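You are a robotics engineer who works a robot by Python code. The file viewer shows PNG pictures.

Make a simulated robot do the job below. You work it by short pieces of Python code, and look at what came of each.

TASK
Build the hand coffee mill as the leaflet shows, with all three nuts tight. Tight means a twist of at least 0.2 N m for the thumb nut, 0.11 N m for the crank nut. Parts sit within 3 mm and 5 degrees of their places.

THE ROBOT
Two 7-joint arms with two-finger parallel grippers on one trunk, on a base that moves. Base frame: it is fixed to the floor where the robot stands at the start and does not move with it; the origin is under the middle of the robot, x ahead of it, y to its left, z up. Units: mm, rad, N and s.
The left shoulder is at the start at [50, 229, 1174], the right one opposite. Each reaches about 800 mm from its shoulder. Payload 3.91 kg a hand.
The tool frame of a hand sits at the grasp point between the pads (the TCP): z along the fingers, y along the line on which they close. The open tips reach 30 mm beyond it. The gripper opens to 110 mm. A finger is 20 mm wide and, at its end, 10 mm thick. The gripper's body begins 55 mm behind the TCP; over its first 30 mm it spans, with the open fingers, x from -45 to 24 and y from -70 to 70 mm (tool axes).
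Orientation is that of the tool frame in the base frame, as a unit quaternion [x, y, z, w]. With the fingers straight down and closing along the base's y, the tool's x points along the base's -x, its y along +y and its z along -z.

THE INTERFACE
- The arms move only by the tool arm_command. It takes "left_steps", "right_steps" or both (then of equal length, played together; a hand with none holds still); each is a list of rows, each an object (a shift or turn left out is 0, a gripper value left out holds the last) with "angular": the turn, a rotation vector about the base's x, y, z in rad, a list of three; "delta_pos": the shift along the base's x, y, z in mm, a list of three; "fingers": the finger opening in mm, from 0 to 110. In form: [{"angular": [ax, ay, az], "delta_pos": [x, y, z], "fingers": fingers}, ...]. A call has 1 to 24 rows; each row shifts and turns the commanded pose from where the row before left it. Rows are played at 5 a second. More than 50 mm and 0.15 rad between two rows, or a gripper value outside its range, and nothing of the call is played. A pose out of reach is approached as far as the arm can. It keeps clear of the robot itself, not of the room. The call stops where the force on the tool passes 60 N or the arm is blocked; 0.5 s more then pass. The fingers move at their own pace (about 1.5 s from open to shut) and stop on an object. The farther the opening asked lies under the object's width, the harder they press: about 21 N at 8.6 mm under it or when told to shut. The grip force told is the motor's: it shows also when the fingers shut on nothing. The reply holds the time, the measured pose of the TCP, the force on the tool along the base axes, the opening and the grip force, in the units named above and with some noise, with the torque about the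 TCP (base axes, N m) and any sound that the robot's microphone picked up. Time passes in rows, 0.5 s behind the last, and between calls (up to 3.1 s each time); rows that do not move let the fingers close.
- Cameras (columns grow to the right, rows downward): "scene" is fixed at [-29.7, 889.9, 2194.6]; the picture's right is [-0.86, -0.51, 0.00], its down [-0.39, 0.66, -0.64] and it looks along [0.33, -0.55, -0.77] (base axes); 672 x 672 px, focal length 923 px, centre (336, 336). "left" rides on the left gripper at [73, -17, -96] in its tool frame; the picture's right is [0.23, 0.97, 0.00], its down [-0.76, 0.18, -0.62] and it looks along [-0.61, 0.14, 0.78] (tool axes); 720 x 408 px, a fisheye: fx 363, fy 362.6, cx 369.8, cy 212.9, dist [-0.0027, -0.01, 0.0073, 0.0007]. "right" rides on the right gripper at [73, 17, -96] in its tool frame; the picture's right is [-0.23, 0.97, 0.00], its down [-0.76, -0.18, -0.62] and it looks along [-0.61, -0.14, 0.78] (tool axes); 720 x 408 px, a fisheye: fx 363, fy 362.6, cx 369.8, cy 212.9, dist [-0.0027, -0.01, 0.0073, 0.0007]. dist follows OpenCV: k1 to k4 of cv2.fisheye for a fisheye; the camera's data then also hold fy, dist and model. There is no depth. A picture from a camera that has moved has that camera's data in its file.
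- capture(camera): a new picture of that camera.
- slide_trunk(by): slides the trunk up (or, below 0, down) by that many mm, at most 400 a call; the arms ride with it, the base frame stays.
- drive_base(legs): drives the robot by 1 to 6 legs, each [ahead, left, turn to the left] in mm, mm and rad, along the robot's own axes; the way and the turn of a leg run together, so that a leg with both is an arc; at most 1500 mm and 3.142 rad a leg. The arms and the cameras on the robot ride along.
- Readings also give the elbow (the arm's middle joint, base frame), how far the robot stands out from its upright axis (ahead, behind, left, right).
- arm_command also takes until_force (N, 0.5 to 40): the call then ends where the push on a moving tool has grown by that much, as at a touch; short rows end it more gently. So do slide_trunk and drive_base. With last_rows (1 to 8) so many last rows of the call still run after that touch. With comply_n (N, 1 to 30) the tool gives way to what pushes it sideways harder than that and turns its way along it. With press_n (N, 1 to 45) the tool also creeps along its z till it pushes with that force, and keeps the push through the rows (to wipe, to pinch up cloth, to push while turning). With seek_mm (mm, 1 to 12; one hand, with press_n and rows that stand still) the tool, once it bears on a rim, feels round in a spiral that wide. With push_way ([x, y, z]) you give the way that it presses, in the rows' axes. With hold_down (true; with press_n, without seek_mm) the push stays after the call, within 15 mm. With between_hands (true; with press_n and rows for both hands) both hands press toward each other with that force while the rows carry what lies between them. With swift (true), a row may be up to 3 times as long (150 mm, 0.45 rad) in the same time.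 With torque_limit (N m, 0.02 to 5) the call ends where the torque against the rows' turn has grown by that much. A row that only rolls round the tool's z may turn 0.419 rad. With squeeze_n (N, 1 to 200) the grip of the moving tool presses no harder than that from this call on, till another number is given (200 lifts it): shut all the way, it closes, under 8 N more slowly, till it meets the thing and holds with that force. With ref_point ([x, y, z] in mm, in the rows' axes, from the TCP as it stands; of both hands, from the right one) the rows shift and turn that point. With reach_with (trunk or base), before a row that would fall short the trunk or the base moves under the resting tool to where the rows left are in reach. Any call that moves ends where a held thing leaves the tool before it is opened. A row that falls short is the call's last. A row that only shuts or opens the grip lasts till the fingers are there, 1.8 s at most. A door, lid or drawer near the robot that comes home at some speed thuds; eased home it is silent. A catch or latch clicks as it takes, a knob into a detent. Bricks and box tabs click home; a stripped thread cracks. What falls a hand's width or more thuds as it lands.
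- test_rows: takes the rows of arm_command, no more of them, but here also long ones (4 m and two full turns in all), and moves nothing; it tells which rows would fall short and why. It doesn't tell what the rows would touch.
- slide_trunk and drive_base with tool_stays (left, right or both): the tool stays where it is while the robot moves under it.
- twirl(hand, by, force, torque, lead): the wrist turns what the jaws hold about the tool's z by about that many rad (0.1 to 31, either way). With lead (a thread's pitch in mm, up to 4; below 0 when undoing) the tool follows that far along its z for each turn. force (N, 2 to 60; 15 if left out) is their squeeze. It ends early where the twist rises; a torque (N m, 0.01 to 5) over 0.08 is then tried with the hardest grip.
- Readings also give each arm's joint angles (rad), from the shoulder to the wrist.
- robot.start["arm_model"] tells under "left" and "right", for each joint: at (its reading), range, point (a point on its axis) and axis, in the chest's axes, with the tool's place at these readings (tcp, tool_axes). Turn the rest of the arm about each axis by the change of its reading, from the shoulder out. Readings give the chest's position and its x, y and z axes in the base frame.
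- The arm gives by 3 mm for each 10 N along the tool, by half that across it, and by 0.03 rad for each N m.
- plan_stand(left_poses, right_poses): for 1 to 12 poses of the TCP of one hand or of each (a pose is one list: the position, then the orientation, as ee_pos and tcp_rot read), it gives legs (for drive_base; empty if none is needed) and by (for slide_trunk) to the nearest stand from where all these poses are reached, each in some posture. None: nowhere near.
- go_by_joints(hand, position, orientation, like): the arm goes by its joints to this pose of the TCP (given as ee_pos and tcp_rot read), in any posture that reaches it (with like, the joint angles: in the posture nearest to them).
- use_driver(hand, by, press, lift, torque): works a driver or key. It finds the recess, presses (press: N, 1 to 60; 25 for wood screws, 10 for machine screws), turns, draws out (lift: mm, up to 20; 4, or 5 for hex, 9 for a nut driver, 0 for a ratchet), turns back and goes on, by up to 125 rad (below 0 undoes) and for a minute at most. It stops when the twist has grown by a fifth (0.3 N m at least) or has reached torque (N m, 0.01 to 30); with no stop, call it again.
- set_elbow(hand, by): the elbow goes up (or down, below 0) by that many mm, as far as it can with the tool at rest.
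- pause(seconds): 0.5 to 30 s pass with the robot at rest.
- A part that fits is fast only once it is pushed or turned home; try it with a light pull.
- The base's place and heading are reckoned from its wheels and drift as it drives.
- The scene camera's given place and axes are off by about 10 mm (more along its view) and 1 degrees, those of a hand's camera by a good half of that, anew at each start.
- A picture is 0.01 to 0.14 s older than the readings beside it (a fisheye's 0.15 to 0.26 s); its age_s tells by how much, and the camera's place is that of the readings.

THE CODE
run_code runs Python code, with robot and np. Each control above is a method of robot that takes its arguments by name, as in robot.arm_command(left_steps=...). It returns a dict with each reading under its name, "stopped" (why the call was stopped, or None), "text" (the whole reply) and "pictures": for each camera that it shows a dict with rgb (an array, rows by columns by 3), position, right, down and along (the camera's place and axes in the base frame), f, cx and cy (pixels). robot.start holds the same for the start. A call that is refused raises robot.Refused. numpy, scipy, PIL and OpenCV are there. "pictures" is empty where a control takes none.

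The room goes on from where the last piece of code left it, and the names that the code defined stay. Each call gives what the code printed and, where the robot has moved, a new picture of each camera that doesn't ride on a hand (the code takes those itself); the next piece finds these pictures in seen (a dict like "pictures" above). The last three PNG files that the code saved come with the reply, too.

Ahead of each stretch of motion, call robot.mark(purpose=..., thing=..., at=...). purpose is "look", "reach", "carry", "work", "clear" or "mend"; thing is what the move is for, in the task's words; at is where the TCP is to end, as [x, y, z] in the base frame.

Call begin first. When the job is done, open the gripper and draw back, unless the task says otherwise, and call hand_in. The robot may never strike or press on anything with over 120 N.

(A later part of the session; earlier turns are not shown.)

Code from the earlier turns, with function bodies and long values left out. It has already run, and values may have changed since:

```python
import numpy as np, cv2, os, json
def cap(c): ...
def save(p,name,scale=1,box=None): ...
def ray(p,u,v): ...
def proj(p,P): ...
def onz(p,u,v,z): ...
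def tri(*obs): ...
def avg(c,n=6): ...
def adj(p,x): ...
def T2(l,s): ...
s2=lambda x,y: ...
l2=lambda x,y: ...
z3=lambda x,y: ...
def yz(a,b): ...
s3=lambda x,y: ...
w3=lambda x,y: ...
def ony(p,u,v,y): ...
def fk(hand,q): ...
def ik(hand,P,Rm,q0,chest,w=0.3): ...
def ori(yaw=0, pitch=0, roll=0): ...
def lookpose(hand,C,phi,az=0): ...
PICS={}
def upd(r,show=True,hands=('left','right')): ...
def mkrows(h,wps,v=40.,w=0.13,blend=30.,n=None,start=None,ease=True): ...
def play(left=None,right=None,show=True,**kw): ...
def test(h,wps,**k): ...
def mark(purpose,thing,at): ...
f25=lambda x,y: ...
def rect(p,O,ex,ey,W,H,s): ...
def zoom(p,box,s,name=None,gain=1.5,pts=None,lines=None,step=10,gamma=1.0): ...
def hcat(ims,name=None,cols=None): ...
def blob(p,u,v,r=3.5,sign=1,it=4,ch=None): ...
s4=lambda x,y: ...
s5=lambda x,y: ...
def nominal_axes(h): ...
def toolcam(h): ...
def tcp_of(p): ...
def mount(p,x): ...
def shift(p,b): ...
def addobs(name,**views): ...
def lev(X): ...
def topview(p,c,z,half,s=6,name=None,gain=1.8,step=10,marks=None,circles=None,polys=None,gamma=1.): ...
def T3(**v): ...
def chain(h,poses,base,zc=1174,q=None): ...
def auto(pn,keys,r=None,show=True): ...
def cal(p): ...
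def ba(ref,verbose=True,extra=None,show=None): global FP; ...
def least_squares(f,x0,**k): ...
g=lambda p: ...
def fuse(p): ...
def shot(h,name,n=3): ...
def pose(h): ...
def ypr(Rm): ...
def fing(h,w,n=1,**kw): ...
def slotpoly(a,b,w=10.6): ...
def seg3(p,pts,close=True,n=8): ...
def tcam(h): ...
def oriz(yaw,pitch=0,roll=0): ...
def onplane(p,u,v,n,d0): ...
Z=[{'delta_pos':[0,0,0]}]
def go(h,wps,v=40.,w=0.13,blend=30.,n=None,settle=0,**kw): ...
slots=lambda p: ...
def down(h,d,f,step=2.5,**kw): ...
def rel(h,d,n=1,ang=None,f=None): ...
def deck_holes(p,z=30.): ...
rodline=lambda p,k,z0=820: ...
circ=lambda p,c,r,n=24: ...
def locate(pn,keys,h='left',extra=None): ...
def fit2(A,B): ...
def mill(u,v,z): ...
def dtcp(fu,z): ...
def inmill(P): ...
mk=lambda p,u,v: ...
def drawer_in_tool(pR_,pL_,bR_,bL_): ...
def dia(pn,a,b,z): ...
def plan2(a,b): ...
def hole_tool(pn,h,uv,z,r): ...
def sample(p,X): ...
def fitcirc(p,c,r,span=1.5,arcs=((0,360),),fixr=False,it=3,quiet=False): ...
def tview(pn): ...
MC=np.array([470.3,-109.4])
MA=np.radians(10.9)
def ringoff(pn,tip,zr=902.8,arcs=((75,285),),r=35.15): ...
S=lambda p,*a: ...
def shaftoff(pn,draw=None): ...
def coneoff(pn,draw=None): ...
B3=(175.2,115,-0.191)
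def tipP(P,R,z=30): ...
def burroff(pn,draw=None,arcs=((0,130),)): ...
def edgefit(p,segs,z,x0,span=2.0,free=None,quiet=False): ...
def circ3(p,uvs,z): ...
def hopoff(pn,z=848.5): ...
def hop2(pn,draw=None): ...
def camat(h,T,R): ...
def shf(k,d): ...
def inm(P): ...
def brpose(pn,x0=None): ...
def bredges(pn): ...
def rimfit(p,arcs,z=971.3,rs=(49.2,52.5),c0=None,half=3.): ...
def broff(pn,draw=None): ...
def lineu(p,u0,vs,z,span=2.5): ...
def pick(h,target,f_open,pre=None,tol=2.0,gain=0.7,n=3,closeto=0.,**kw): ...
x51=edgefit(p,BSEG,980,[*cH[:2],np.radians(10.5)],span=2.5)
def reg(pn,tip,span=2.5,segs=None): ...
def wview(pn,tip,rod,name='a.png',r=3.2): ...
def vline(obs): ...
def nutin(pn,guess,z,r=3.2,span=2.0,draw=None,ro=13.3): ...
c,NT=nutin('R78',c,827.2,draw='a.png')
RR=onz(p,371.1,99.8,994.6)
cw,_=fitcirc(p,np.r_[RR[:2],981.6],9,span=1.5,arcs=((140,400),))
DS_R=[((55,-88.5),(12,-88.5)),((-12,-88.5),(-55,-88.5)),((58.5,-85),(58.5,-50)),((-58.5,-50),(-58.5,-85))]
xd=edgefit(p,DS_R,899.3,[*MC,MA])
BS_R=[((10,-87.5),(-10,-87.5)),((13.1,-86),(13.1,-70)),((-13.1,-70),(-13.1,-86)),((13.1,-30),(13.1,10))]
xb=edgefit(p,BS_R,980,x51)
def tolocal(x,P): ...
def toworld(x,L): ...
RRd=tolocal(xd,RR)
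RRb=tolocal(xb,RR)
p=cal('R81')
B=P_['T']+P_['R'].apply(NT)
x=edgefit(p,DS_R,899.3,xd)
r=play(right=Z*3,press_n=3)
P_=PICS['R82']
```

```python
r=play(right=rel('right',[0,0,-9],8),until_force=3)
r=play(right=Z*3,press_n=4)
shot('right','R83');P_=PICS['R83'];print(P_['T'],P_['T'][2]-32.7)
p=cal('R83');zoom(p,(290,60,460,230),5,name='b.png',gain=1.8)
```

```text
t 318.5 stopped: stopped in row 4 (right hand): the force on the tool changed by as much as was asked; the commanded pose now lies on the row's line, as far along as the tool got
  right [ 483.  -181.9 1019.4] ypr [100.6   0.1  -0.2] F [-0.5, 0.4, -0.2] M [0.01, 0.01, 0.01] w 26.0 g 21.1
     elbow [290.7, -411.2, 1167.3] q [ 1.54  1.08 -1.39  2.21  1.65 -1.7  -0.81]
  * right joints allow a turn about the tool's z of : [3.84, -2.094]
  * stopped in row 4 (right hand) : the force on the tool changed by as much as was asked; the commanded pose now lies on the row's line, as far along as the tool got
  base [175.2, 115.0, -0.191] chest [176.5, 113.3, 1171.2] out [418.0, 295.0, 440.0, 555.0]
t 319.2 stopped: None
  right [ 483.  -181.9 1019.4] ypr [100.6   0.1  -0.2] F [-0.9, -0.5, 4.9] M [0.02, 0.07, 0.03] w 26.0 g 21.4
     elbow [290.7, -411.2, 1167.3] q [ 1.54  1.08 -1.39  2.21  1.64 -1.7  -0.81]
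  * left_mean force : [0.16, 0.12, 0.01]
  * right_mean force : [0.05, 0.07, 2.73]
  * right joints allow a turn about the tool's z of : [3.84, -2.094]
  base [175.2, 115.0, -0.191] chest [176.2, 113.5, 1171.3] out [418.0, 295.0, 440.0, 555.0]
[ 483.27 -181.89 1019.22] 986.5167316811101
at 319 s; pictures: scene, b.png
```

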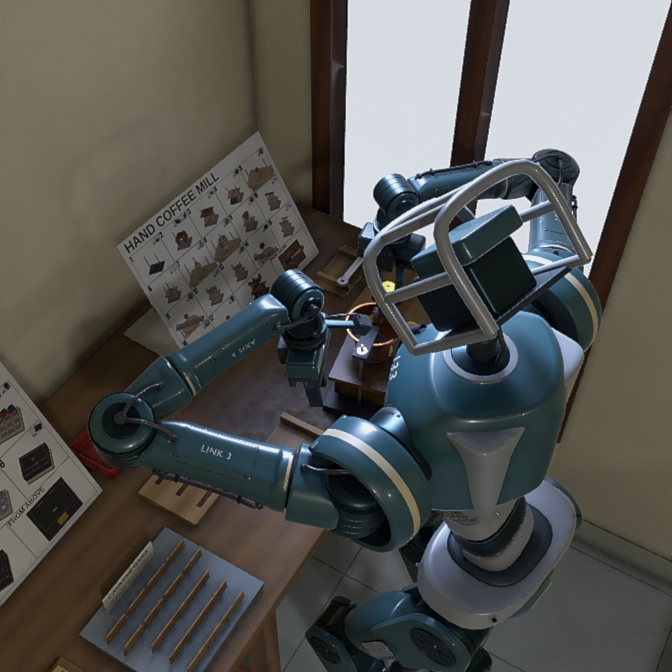

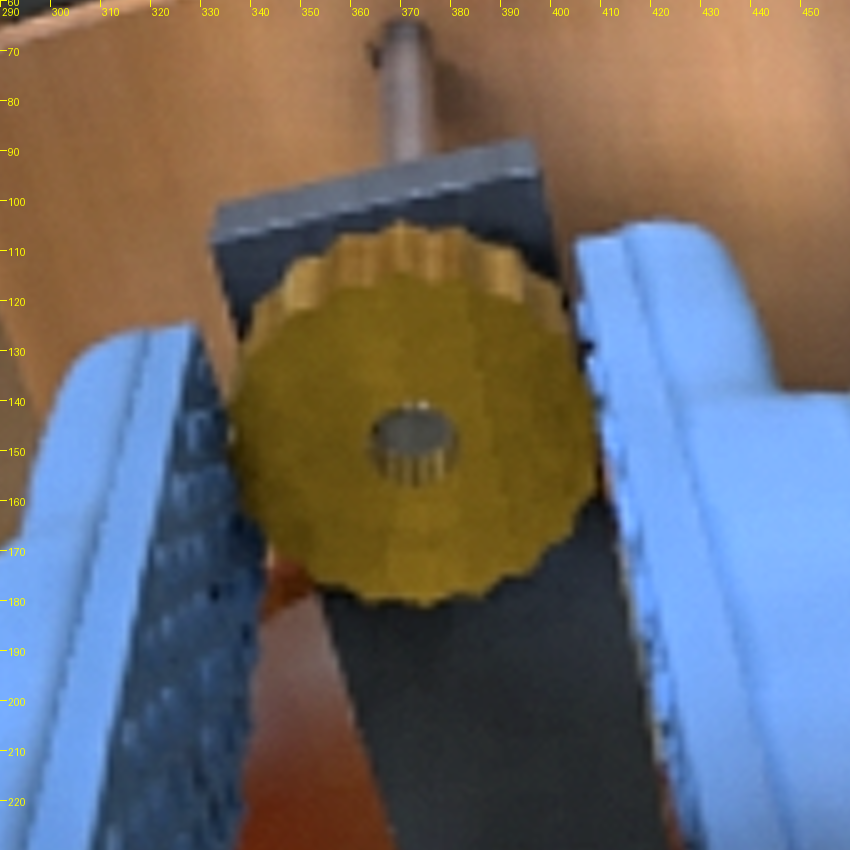

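```python
r=robot.twirl(hand='right',by=12.6,force=15,lead=1.0);print(r['text']);upd(r,False)
shot('right','R84');P_=PICS['R84'];print(P_['T'],ypr(P_['R']))
p=cal('R84');zoom(p,(270,40,480,250),4,name='b.png',gain=1.8)
```

```text
t: 356.2
left_ee_pos: [448.4, 130.2, 1074.6]
left_tcp_rot: [-0.193, 0.979, -0.012, -0.067]
left_contact_force: [0.9, -0.1, -0.1]
left_mean force: [0.09, 0.11, 0.15]
left_moment: [0.0, -0.01, 0.01]
left_grip_width: 29.1
left_grasp_force: 0.1
left_joint angles: [1.721, 0.562, -1.36, 2.276, -1.18, 1.616, -0.806]
left_elbow: [562.1, 423.8, 1216.7]
right_ee_pos: [483.6, -181.9, 1017.2]
right_tcp_rot: [0.652, 0.758, -0.004, 0.001]
right_contact_force: [0.2, -0.1, -0.2]
right_mean force: [0.05, -0.14, -0.19]
right_moment: [-0.03, 0.06, -0.01]
right_grip_width: 41.2
right_grasp_force: 0.1
right_joint angles: [1.094, 0.963, -0.88, 2.208, 1.52, -1.967, 2.374]
right_elbow: [305.5, -397.8, 1093.1]
trunk travel left (down, up): [-390.0, 113.0]
robot x, y, heading: [175.2, 115.0, -0.191]
stands out: [419.0, 295.0, 440.0, 544.0]
chest position: [176.5, 113.3, 1171.3]
chest axes: [[0.9816, -0.1908, 0.0], [0.1908, 0.9816, 0.0], [0.0, 0.0, 1.0]]
fingers rolled: 12.601
strokes: 5
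[ 483.46 -182.61 1016.69] [-81.52  -0.42  -0.29]
at 356 s; pictures: scene, b.png
```

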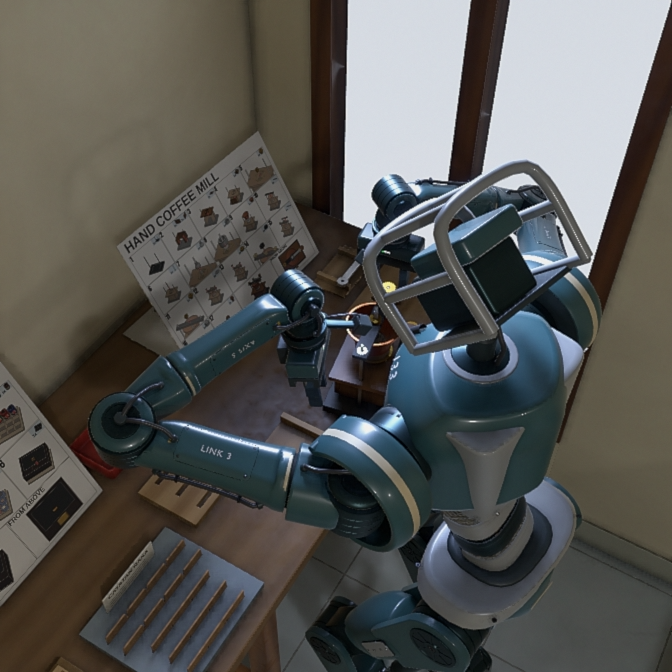

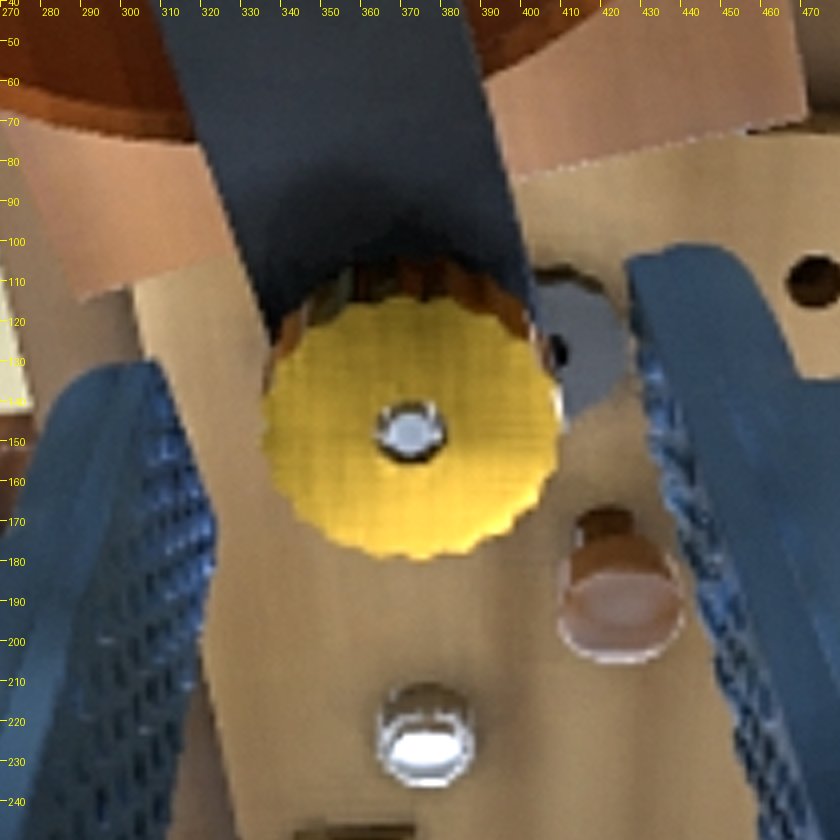

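```python
def prot(pn,ro=13.0,zt=None):
    p=cal(pn);P_=PICS[pn];z=P_['T'][2]-22.5 if zt is None else zt
    c,r_=fitcirc(p,np.r_[P_['T'][:2],z],13.2,span=2.0);return c,r_
print(prot('R84'))
r=robot.twirl(hand='right',by=15.5,force=15,lead=1.0);print(r['text'].split('chest axes')[1]);upd(r,True,('right',))
shot('right','R85');P_=PICS['R85'];print(P_['T'],ypr(P_['R']));c,r_=prot('R85')
p=cal('R85');zoom(p,(270,40,480,250),4,name='b.png',gain=1.8,lines=[circ(p,c,r_),circ(p,c,3.2)])
```

```text
circle [ 483.41 -182.83  994.19] r 13.25 n 90 med 0.14
(array([ 483.41, -182.83,  994.19]), 13.24689360434124)
: [[0.9816, -0.1908, 0.0], [0.1908, 0.9816, 0.0], [0.0, 0.0, 1.0]]
fingers rolled: 14.277
strokes: 9
stopped: it turns too hard, or the strokes slip, at about 0.40 N m
t 430.7 stopped: it turns too hard, or the strokes slip, at about 0.40 N m
  right [ 482.8 -181.5 1014.8] ypr [61.7  0.6 -0.3] F [0.4, -0.2, -0.2] M [-0.01, 0.02, -0.05] w 40.8 g 0.1
     elbow [308.2, -391.5, 1086.1] q [ 1.05  0.94 -0.83  2.21  1.5  -1.99 -0.13]
  * left_mean force : [0.06, -0.01, -0.26]
  * right_mean force : [0.03, -0.22, 0.07]
  * fingers rolled : 14.277
  * strokes : 9
  base [175.2, 115.0, -0.191] chest [176.5, 113.3, 1171.3] out [418.0, 295.0, 440.0, 542.0]
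[ 482.81 -181.81 1015.42] [61.77  0.54 -0.23]
circle [ 483.32 -181.15  992.92] r 13.27 n 90 med 0.14
at 431 s; pictures: scene, b.png
```

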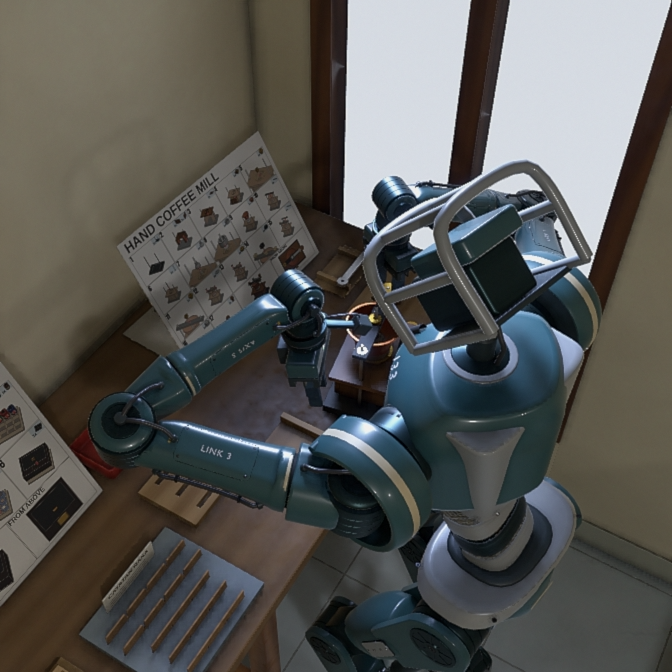

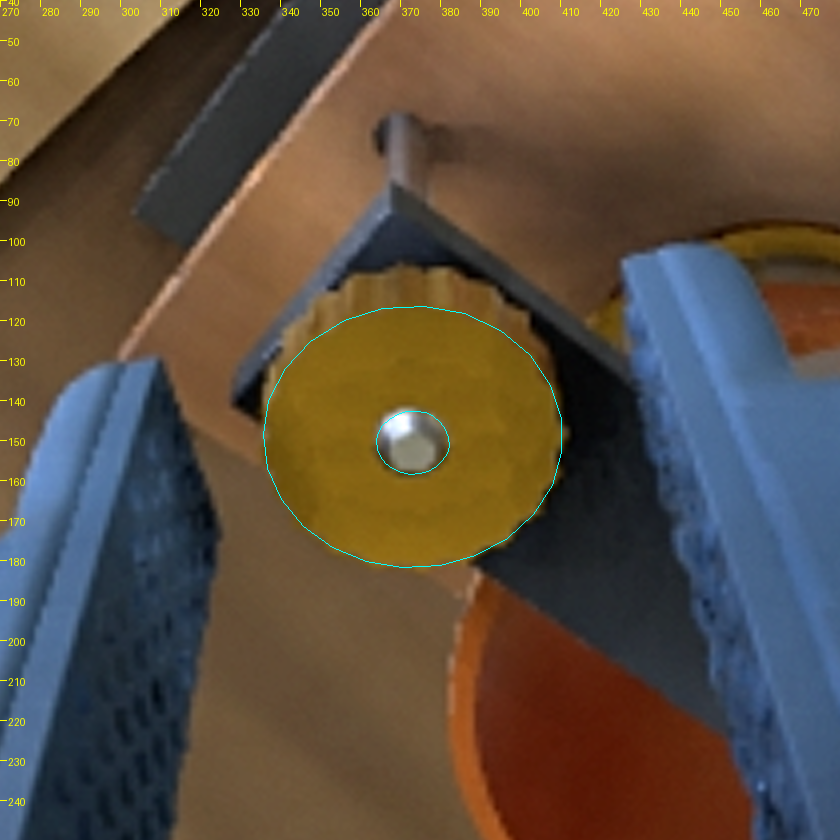

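```python
print(r['text']); print({k:v for k,v in r.items() if k not in('text','pictures') and not k.startswith(('left','right'))})
shot('left','L55');shot('scene','S13')
a=zoom(cal('L54'),(0,0,240,80),4,gain=1.5);b=zoom(cal('L55'),(0,0,240,80),4,gain=1.5);hcat([a,b],'a.png',cols=1)
zoom(PICS['S13'],(320,270,430,410),7,name='c.png',gain=1.5)
p=cal('R85');x=edgefit(p,[((20,-88.5),(-55,-88.5))],899.3,xd)
zoom(p,(0,0,720,408),2,name='b.png',gain=1.5,step=50,lines=[seg3(p,[toworld(xd,[a,b,899.3]) for a,b in ((58.5,-88.5),(-58.5,-88.5),(-58.5,88.5),(58.5,88.5))]),seg3(p,[toworld(xb,[a,b,980]) for a,b in ((13.1,-87.5),(-13.1,-87.5),(-13.1,20),(13.1,20))])])
```

```text
t: 430.7
left_ee_pos: [448.4, 130.2, 1074.6]
left_tcp_rot: [-0.193, 0.979, -0.012, -0.067]
left_contact_force: [-1.3, 1.0, -0.6]
left_mean force: [0.06, -0.01, -0.26]
left_moment: [0.02, 0.0, 0.0]
left_grip_width: 29.1
left_grasp_force: 0.1
left_joint angles: [1.721, 0.562, -1.36, 2.276, -1.18, 1.616, -0.806]
left_elbow: [562.1, 423.8, 1216.7]
right_ee_pos: [482.8, -181.5, 1014.8]
right_tcp_rot: [-0.513, 0.858, -0.005, -0.003]
right_contact_force: [0.4, -0.2, -0.2]
right_mean force: [0.03, -0.22, 0.07]
right_moment: [-0.01, 0.02, -0.05]
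right_grip_width: 40.8
right_grasp_force: 0.1
right_joint angles: [1.047, 0.944, -0.834, 2.213, 1.496, -1.993, -0.131]
right_elbow: [308.2, -391.5, 1086.1]
trunk travel left (down, up): [-390.0, 113.0]
robot x, y, heading: [175.2, 115.0, -0.191]
stands out: [418.0, 295.0, 440.0, 542.0]
chest position: [176.5, 113.3, 1171.3]
chest axes: [[0.9816, -0.1908, 0.0], [0.1908, 0.9816, 0.0], [0.0, 0.0, 1.0]]
fingers rolled: 14.277
strokes: 9
stopped: it turns too hard, or the strokes slip, at about 0.40 N m
{'stopped': 'it turns too hard, or the strokes slip, at about 0.40 N m', 't': 430.7, 'trunk travel left (down, up)': [-390.0, 113.0], 'robot x, y, heading': [175.2, 115.0, -0.191], 'stands out': [418.0, 295.0, 440.0, 542.0], 'chest position': [176.5, 113.3, 1171.3], 'chest axes': [[0.9816, -0.1908, 0.0], [0.1908, 0.9816, 0.0], [0.0, 0.0, 1.0]], 'fingers rolled': 14.277, 'strokes': 9}
fit [ 491.84 -105.04] yaw 11.00 res [0.0]
at 431 s; pictures: a.png, c.png, b.png
```

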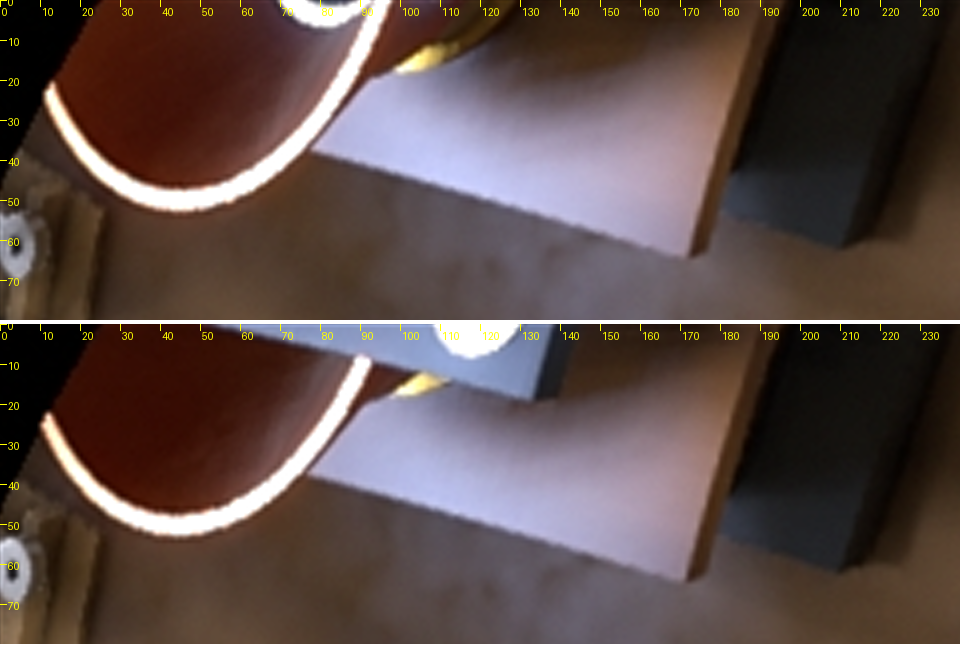

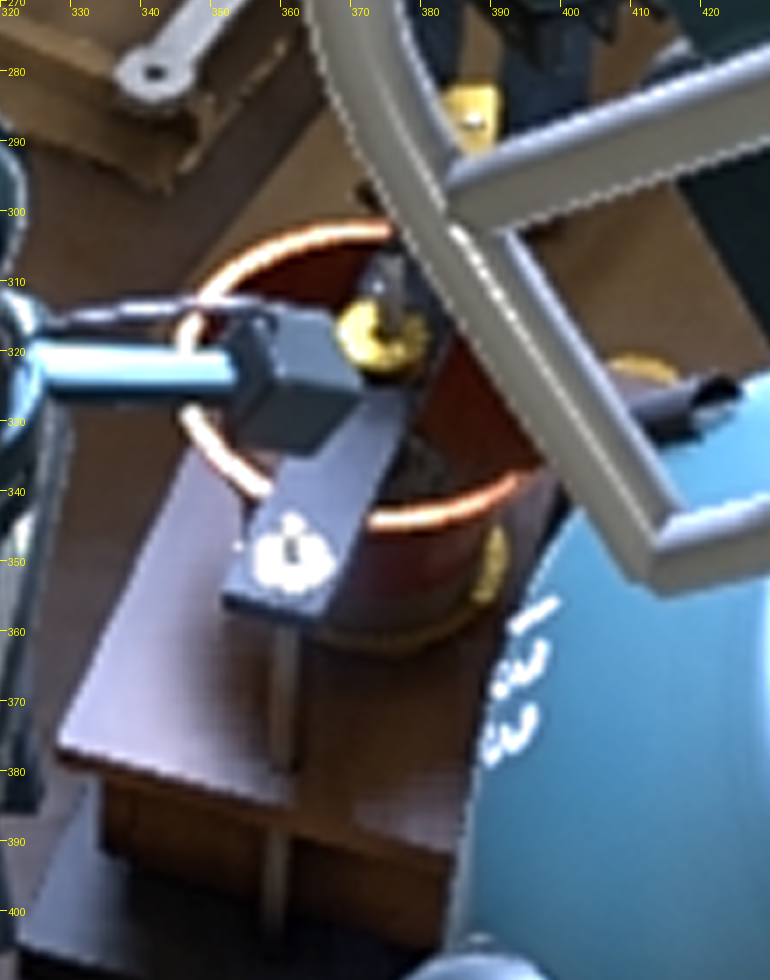

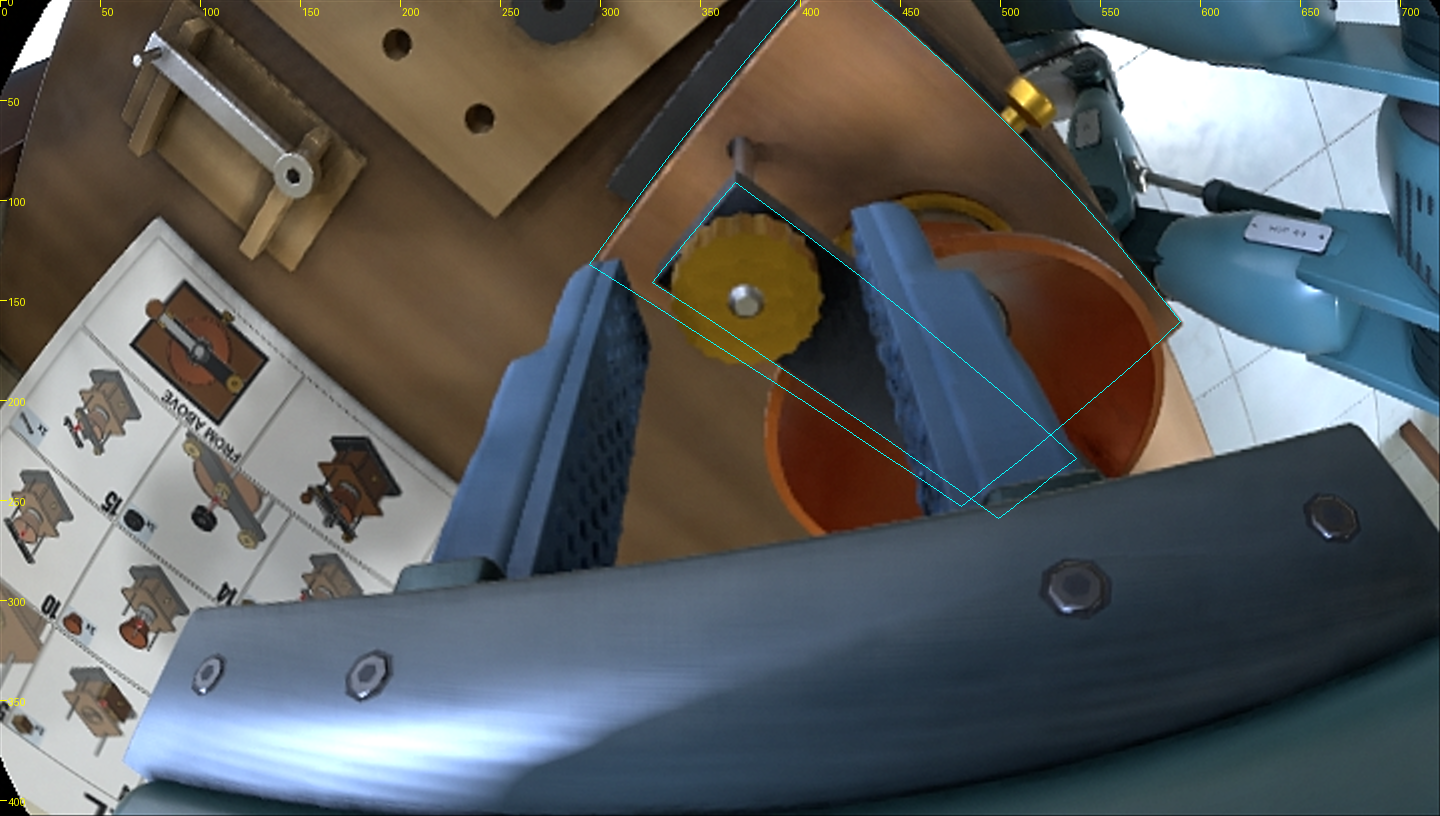

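```python
p=cal('L55');print('bridge corner',inm(onz(p,133.5,19,980)),'expected',inm(toworld(x51,[13.1,87.5,980])))
T0,R0=pose('right')
N1=np.array([462.6,-259.2,827.2]);Rn=ori(90,0,0);Pn=np.r_[N1[:2],849.5]
mark('reach','second thumb nut',Pn)
wps=[(T0+[0,0,28],None,40),([464,-268,1035],Rn,38),(Pn+[0,-5,90],Rn,38),(Pn+[0,0,32],Rn,38)]
go('right',wps,blend=20,settle=2)
shot('right','R86');c,t=nutin('R86',N1,827.2,draw='a.png',span=2.5)
```

```text
bridge corner [ 13.48  89.31 980.  ] expected [ 13.19  88.65 980.  ]
t 433.2 stopped: None
  right [ 463.7 -259.5  878.9] ypr [90.1  0.1  0.1] F [-0.1, -0.8, 0.2] M [0.01, 0.0, 0.03] w 37.5 g 0.1
     elbow [213.9, -422.0, 1104.3] q [ 0.89  1.27 -1.15  2.13  1.28 -1.47 -0.93]
  * left_mean force : [-0.08, 0.31, -0.12]
  * right_mean force : [0.37, 0.34, -0.27]
  * right joints allow a turn about the tool's z of : [4.189, -2.094]
  base [175.2, 115.0, -0.191] chest [176.4, 113.6, 1167.0] out [413.0, 295.0, 440.0, 587.0]
circle [ 462.18 -258.34  827.2 ] r 3.16 n 90 med 0.05
TCP [ 464.15 -260.12  879.18] in tool [-1.86  1.92 51.98]
at 433 s; pictures: scene, a.png
```

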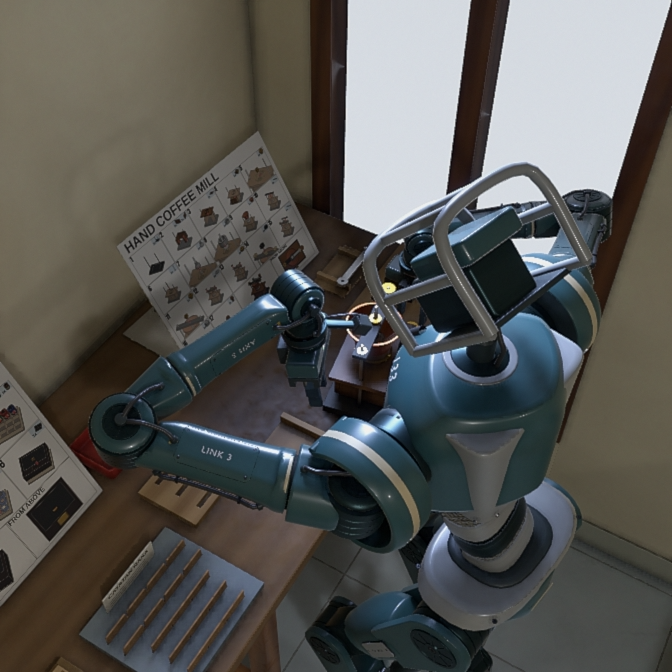

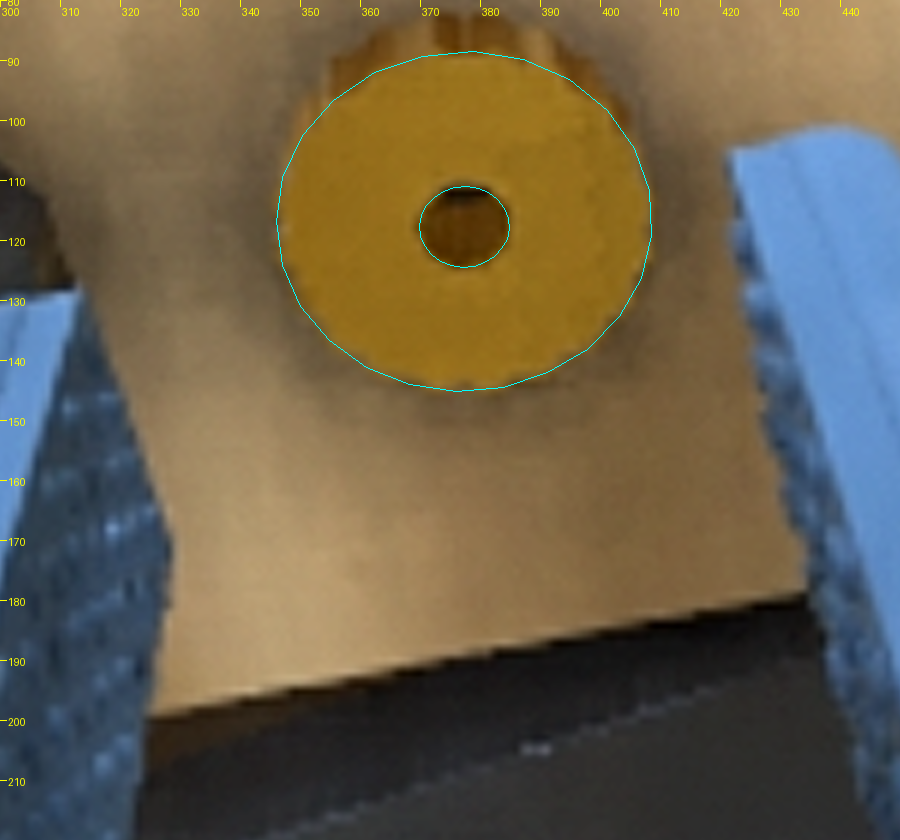

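```python
play(right=rel('right',[-1.0,1.0,-30],3,f=35)+Z*2)
shot('right','R87');c,t=nutin('R87',c,827.2)
d=PICS['R87']['R'].apply([t[0],t[1],0])*0.85+[0,0,849.5-PICS['R87']['T'][2]];print(d)
play(right=rel('right',d,1)+Z+[{'fingers':0.}]+Z)
shot('right','R88');c,NT=nutin('R88',c,827.2)
```

```text
t 434.3 stopped: None
  right [ 462.6 -259.   851.4] ypr [90.2  0.1  0.1] F [0.6, -0.3, -0.5] M [0.02, 0.01, 0.01] w 35.1 g 0.0
     elbow [217.4, -418.4, 1098.4] q [ 0.82  1.24 -1.19  2.1   1.2  -1.4  -0.93]
  * left_mean force : [0.05, 0.24, 0.21]
  * right_mean force : [0.13, -0.28, -0.36]
  * right joints allow a turn about the tool's z of : [4.014, -2.094]
  base [175.2, 115.0, -0.191] chest [177.7, 112.3, 1175.8] out [410.0, 295.0, 440.0, 583.0]
circle [ 461.69 -259.18  827.2 ] r 3.20 n 90 med 0.05
TCP [ 462.24 -258.56  850.9 ] in tool [ 0.6  0.5 23.7]
[-0.43 -0.51 -1.4 ]
t 435.5 stopped: None
  right [ 461.1 -258.7  850.4] ypr [90.   0.   0.2] F [-0.1, -0.3, -0.3] M [0.01, -0.06, 0.0] w 25.8 g 21.5
     elbow [214.0, -419.5, 1099.9] q [ 0.81  1.25 -1.19  2.1   1.2  -1.4  -0.93]
  * left_mean force : [-0.02, -0.09, 0.06]
  * right_mean force : [0.06, -0.04, -0.16]
  * right joints allow a turn about the tool's z of : [4.014, -2.094]
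  base [175.2, 115.0, -0.191] chest [177.8, 112.3, 1175.8] out [409.0, 295.0, 440.0, 584.0]
circle [ 460.67 -258.7   827.2 ] r 3.22 n 90 med 0.05
TCP [ 460.71 -259.03  850.28] in tool [-0.33 -0.02 23.08]
at 436 s; pictures: scene
```

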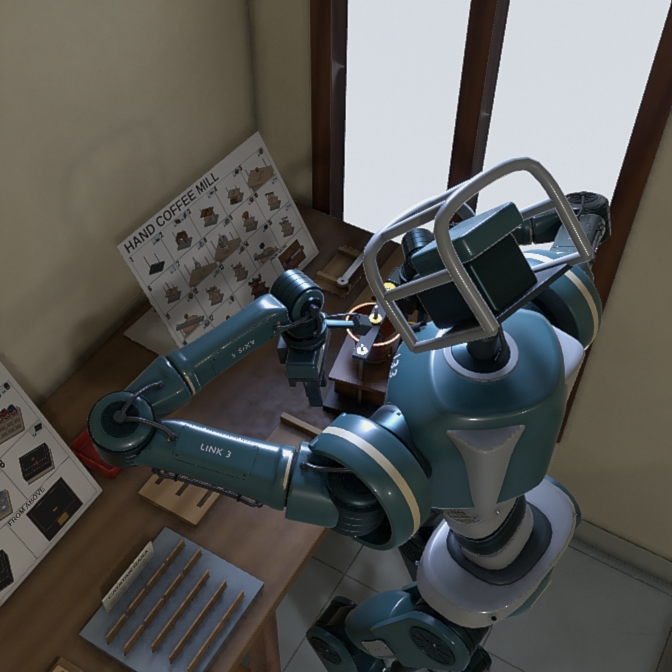

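```python
def holdpose(al,lean,r=100,z=1008,back=0):
    az=np.degrees(MA)+90-al
    R_=ori(az,-lean,0);P=np.r_[MC+r*np.array([np.cos(np.radians(az)),np.sin(np.radians(az))]),z]
    return tipP(P,R_,24+back),R_
for al in (0,20,40):
    for lean in (55,65):
        print(al,lean);a=holdpose(al,lean);b=holdpose(al,lean,back=110)
        chain('left',[('pre',*b),('hold',*a)],B3,1174)
        for P_,R_ in (a,b):
            q=camat('left',P_,R_);print('    cam',inm(q['position']).round(),proj(q,np.array([mill(0,75,990),mill(0,0,1005)])).round().tolist())
```

```text
0 55
  pre err 58.2 [ 1.23  0.81 -1.03  2.48 -1.67  1.09  0.37] elbow [ 521.  497. 1108.] wrist local [271. 160.  42.]
  hold err 4.0 [ 0.95  0.51 -1.24  2.48 -2.45  1.18  0.61] elbow [ 521.  418. 1017.] wrist local [234.  89. -43.]
    cam [  18.  158. 1133.] [[367.0, 127.0], [391.0, -2.0]]
    cam [  18.  248. 1196.] [[366.0, 63.0], [381.0, -13.0]]
0 65
  pre err 70.9 [ 0.9   1.04 -1.02  2.48 -1.62  0.67 -0.09] elbow [ 455.  558. 1075.] wrist local [281. 208. -38.]
  hold err 10.1 [ 0.6   0.52 -1.05  2.48 -2.56  1.04  0.35] elbow [455. 435. 950.] wrist local [234. 105. -78.]
    cam [  18.  179. 1121.] [[365.0, 138.0], [383.0, 22.0]]
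    cam [  18.  279. 1167.] [[364.0, 70.0], [377.0, 3.0]]
20 55
  pre err 0.0 [ 1.41  1.02 -1.31  2.35 -1.29  0.78 -0.31] elbow [ 490.  547. 1151.] wrist local [321. 201.  20.]
  hold err 0.0 [ 1.28  0.68 -1.43  2.24 -1.77  0.71 -0.  ] elbow [ 541.  461. 1104.] wrist local [323. 111. -43.]
    cam [  71.  143. 1133.] [[422.0, 131.0], [391.0, -2.0]]
    cam [ 102.  227. 1196.] [[401.0, 67.0], [381.0, -13.0]]
20 65
  pre err 0.0 [ 1.28  1.14 -1.37  2.35 -1.12  0.58 -0.65] elbow [ 460.  571. 1135.] wrist local [320. 229. -29.]
  hold err 0.0 [ 1.16  0.75 -1.42  2.25 -1.75  0.52 -0.15] elbow [ 523.  481. 1080.] wrist local [323. 130. -76.]
    cam [  78.  162. 1121.] [[418.0, 142.0], [383.0, 22.0]]
    cam [ 112.  256. 1167.] [[399.0, 74.0], [377.0, 3.0]]
40 55
  pre err 0.0 [ 1.34  0.75 -1.21  1.85 -0.96  1.16 -0.9 ] elbow [ 535.  480. 1125.] wrist local [446. 183.  20.]
  hold err 0.0 [ 1.27  0.56 -1.35  1.87 -1.18  0.94 -0.79] elbow [ 553.  426. 1096.] wrist local [418.  97. -43.]
    cam [ 115.  110. 1133.] [[465.0, 119.0], [391.0, -2.0]]
    cam [ 173.  179. 1196.] [[430.0, 62.0], [381.0, -13.0]]
40 65
  pre err 0.0 [ 1.18  0.79 -1.15  1.82 -0.85  1.11 -1.09] elbow [ 519.  494. 1093.] wrist local [455. 210. -29.]
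  hold err 0.0 [ 1.14  0.59 -1.29  1.85 -1.05  0.88 -0.97] elbow [ 539.  437. 1068.] wrist local [424. 115. -76.]
    cam [ 129.  126. 1121.] [[459.0, 132.0], [383.0, 22.0]]
    cam [ 193.  202. 1167.] [[427.0, 70.0], [377.0, 3.0]]
at 436 s; pictures: none, as the robot has not moved
```

```python
PL,RLf=holdpose(50,55,back=100);PL=PL+[0,0,60]
q=camat('left',PL,RLf);print(inm(PL),inm(q['position']).round(),proj(q,np.array([mill(0,75,990),mill(0,0,1005)])).round().tolist())
RL=np.array([456.2,-35.0,994.4]);Rn=ori(100.9,0,0)
Pm=RL+[0,0,10.2]-Rn.apply(NT);print(Pm)
T0,_=pose('right')
wr=[(T0+[0,-5,70],None,None),([470,-262,1060],Rn,None),(mill(25,-20,1082),Rn,None),(Pm+[0,-10,54],Rn,None),(Pm+[0,0,46],Rn,None)]
rr=mkrows('right',wr);rl=mkrows('left',[(PL,RLf,30)],n=len(rr)-3)+Z*3
t=robot.test_rows(left_steps=rl[:24],right_steps=rr[:24])['text'];print(len(rr),t)
if 'every row' in t:
    mark('carry','second thumb nut',Pm)
    play(left=rl+Z*2,right=rr+Z*2)
    shot('right','R89');p=cal('R89');P_=PICS['R89'];B=P_['T']+P_['R'].apply(NT);print(P_['T'],B)
    zoom(p,(270,0,470,200),4,name='b.png',gain=1.8,lines=[circ(p,B,3.2),circ(p,RL,2),circ(p,np.r_[RL[:2],981.6],9)])
    shot('left','L56');zoom(cal('L56'),(0,0,720,408),2,name='a.png',gain=1.5,step=50)
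```

```text
[ 154.42  129.57 1139.12] [ 195.  141. 1250.] [[419.0, 100.0], [367.0, 36.0]]
[ 456.24  -35.33 1027.68]
13 every row is in reach
t 438.6 stopped: None
  left [ 595.7   48.1 1138.6] ypr [51.  54.9  0.3] F [0.1, -0.1, 0.2] M [0.0, 0.02, 0.01] w 29.1 g 0.1
     elbow [568.0, 420.0, 1152.2] q [ 1.47  0.56 -1.19  1.57 -0.84  1.39 -1.02]
  right [ 455.4  -35.9 1071. ] ypr [100.7   0.   -0.2] F [0.3, 0.9, -0.6] M [0.05, 0.0, 0.05] w 25.8 g 21.3
     elbow [410.8, -328.2, 1202.2] q [ 1.67  0.6  -1.33  2.25  1.82 -1.75 -0.27]
  * left_mean force : [0.05, -0.04, 0.05]
  * right_mean force : [-0.18, 0.0, -0.65]
  * left joints allow a turn about the tool's z of : [2.094, -4.887]
  * right joints allow a turn about the tool's z of : [3.316, -2.793]
  base [175.2, 115.0, -0.191] chest [177.5, 113.2, 1172.9] out [555.0, 295.0, 449.0, 452.0]
[ 455.93  -36.05 1071.18] [ 455.94  -35.7  1048.1 ]
at 439 s; pictures: scene, b.png, a.png
```

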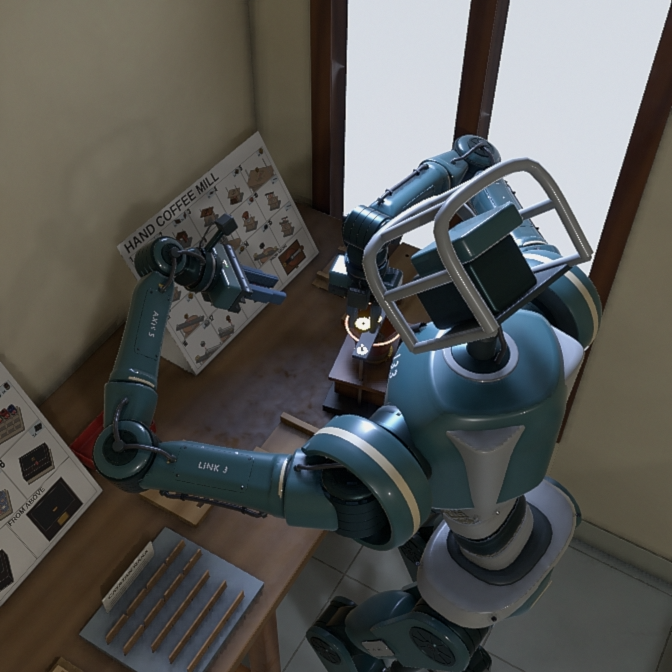

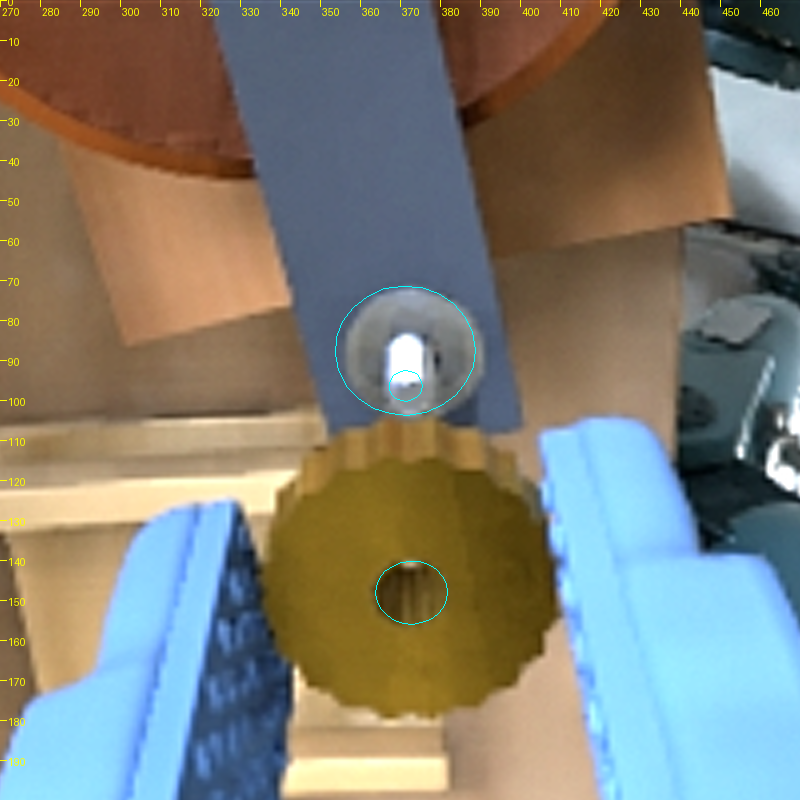

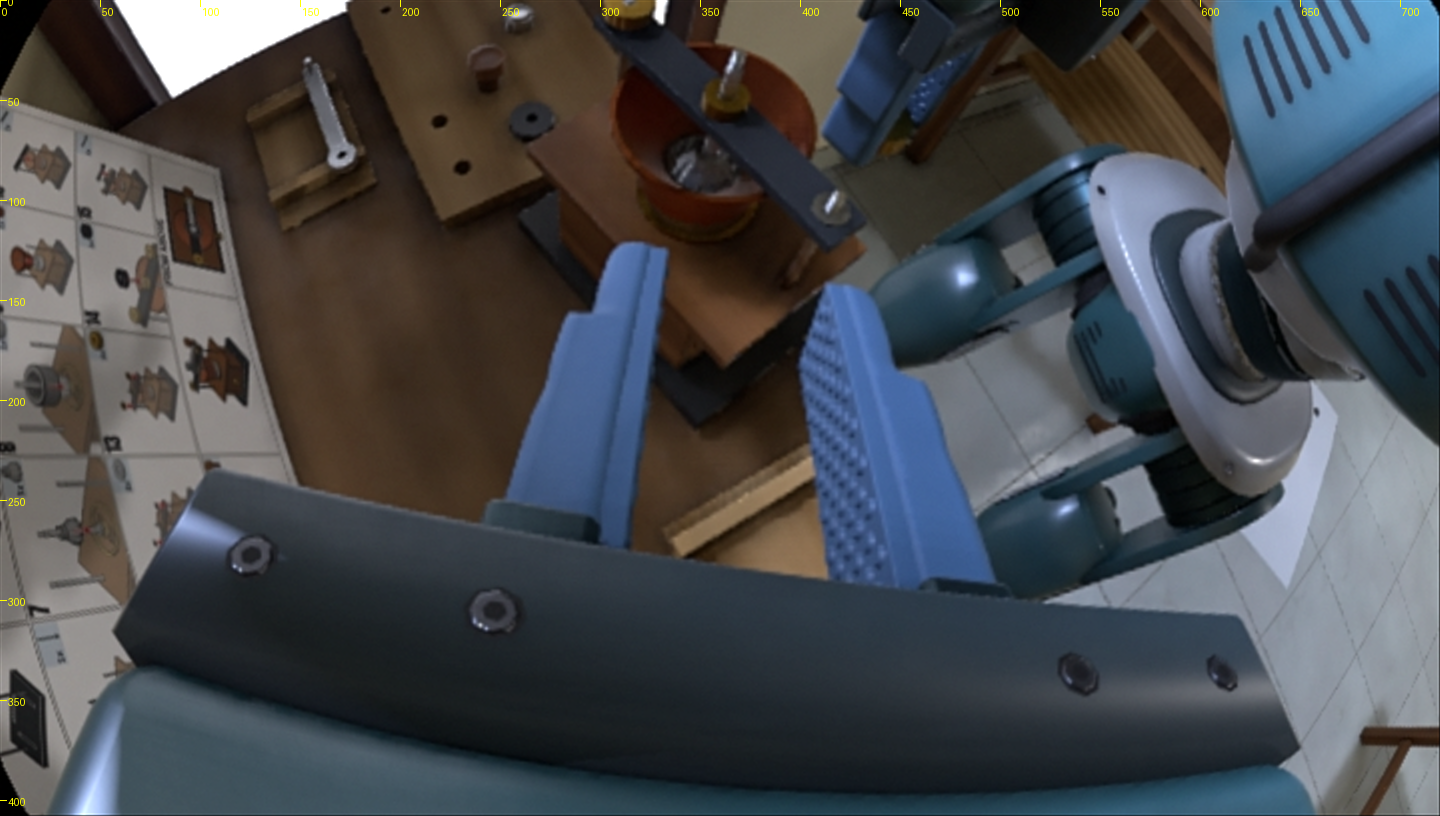

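```python
p=cal('R89')
RL=onz(p,372.2,99.4,994.6);cw,_=fitcirc(p,np.r_[RL[:2],981.6],9,span=1.5,arcs=((140,400),));print(RL,cw)
zoom(p,(352,68,394,110),16,name='a.png',gain=1.5,step=5,lines=[circ(p,RL,2)])
DS_L=[((20,88.5),(55,88.5)),((-55,88.5),(-28,88.5)),((58.5,60),(58.5,85)),((-58.5,85),(-58.5,55))]
xdl=edgefit(p,DS_L,899.3,[*MC,MA]);RLd=tolocal(xdl,0.6*RL+0.4*np.r_[cw[:2],994.6])
B=PICS['R89']['T']+PICS['R89']['R'].apply(NT);print(toworld(xdl,RLd)-B)
play(right=rel('right',[-0.3,0.8,-31],3)+rel('right',[0,0,-8],2)+Z*2)
shot('right','R90');p=cal('R90');P_=PICS['R90'];B=P_['T']+P_['R'].apply(NT)
x=edgefit(p,DS_L,899.3,xdl);print('TCP',P_['T'],'rod-B deck',toworld(x,RLd)-B,'readings',toworld(xdl,RLd)-B)
zoom(p,(270,20,470,260),4,name='b.png',gain=1.8,lines=[circ(p,B,3.2),circ(p,toworld(x,RLd),2),seg3(p,[toworld(x,[a,b,899.3]) for a,b in ((58.5,-88.5),(-58.5,-88.5),(-58.5,88.5),(58.5,88.5))])])
```

```text
circle [455.17 -34.48 981.6 ] r 9.02 n 65 med 0.10
[455.89 -33.55 994.6 ] [455.17 -34.48 981.6 ]
fit [ 470.36 -108.22] yaw 11.05 res [-0.01, 0.04, -0.74, -0.09]
[ -0.34   1.78 -53.5 ]
t 440.1 stopped: None
  right [ 456.1  -36.2 1033.3] ypr [100.7   0.   -0.2] F [-0.7, 0.5, -0.3] M [0.01, 0.01, 0.01] w 25.8 g 21.1
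     elbow [411.8, -331.3, 1180.0] q [ 1.59  0.61 -1.4   2.28  1.7  -1.7  -0.27]
  * left_mean force : [-0.09, 0.0, -0.1]
  * right_mean force : [-0.06, 0.39, -0.36]
  * right joints allow a turn about the tool's z of : [3.316, -2.618]
  base [175.2, 115.0, -0.191] chest [177.6, 113.3, 1172.9] out [555.0, 295.0, 449.0, 452.0]
fit [ 469.78 -110.16] yaw 10.81 res [0.01, 0.0, -0.76, -0.08]
TCP [ 456.86  -36.35 1033.69] rod-B deck [ -1.52   0.21 -16.01] readings [ -1.25   2.09 -16.01]
at 440 s; pictures: scene, a.png, b.png
```

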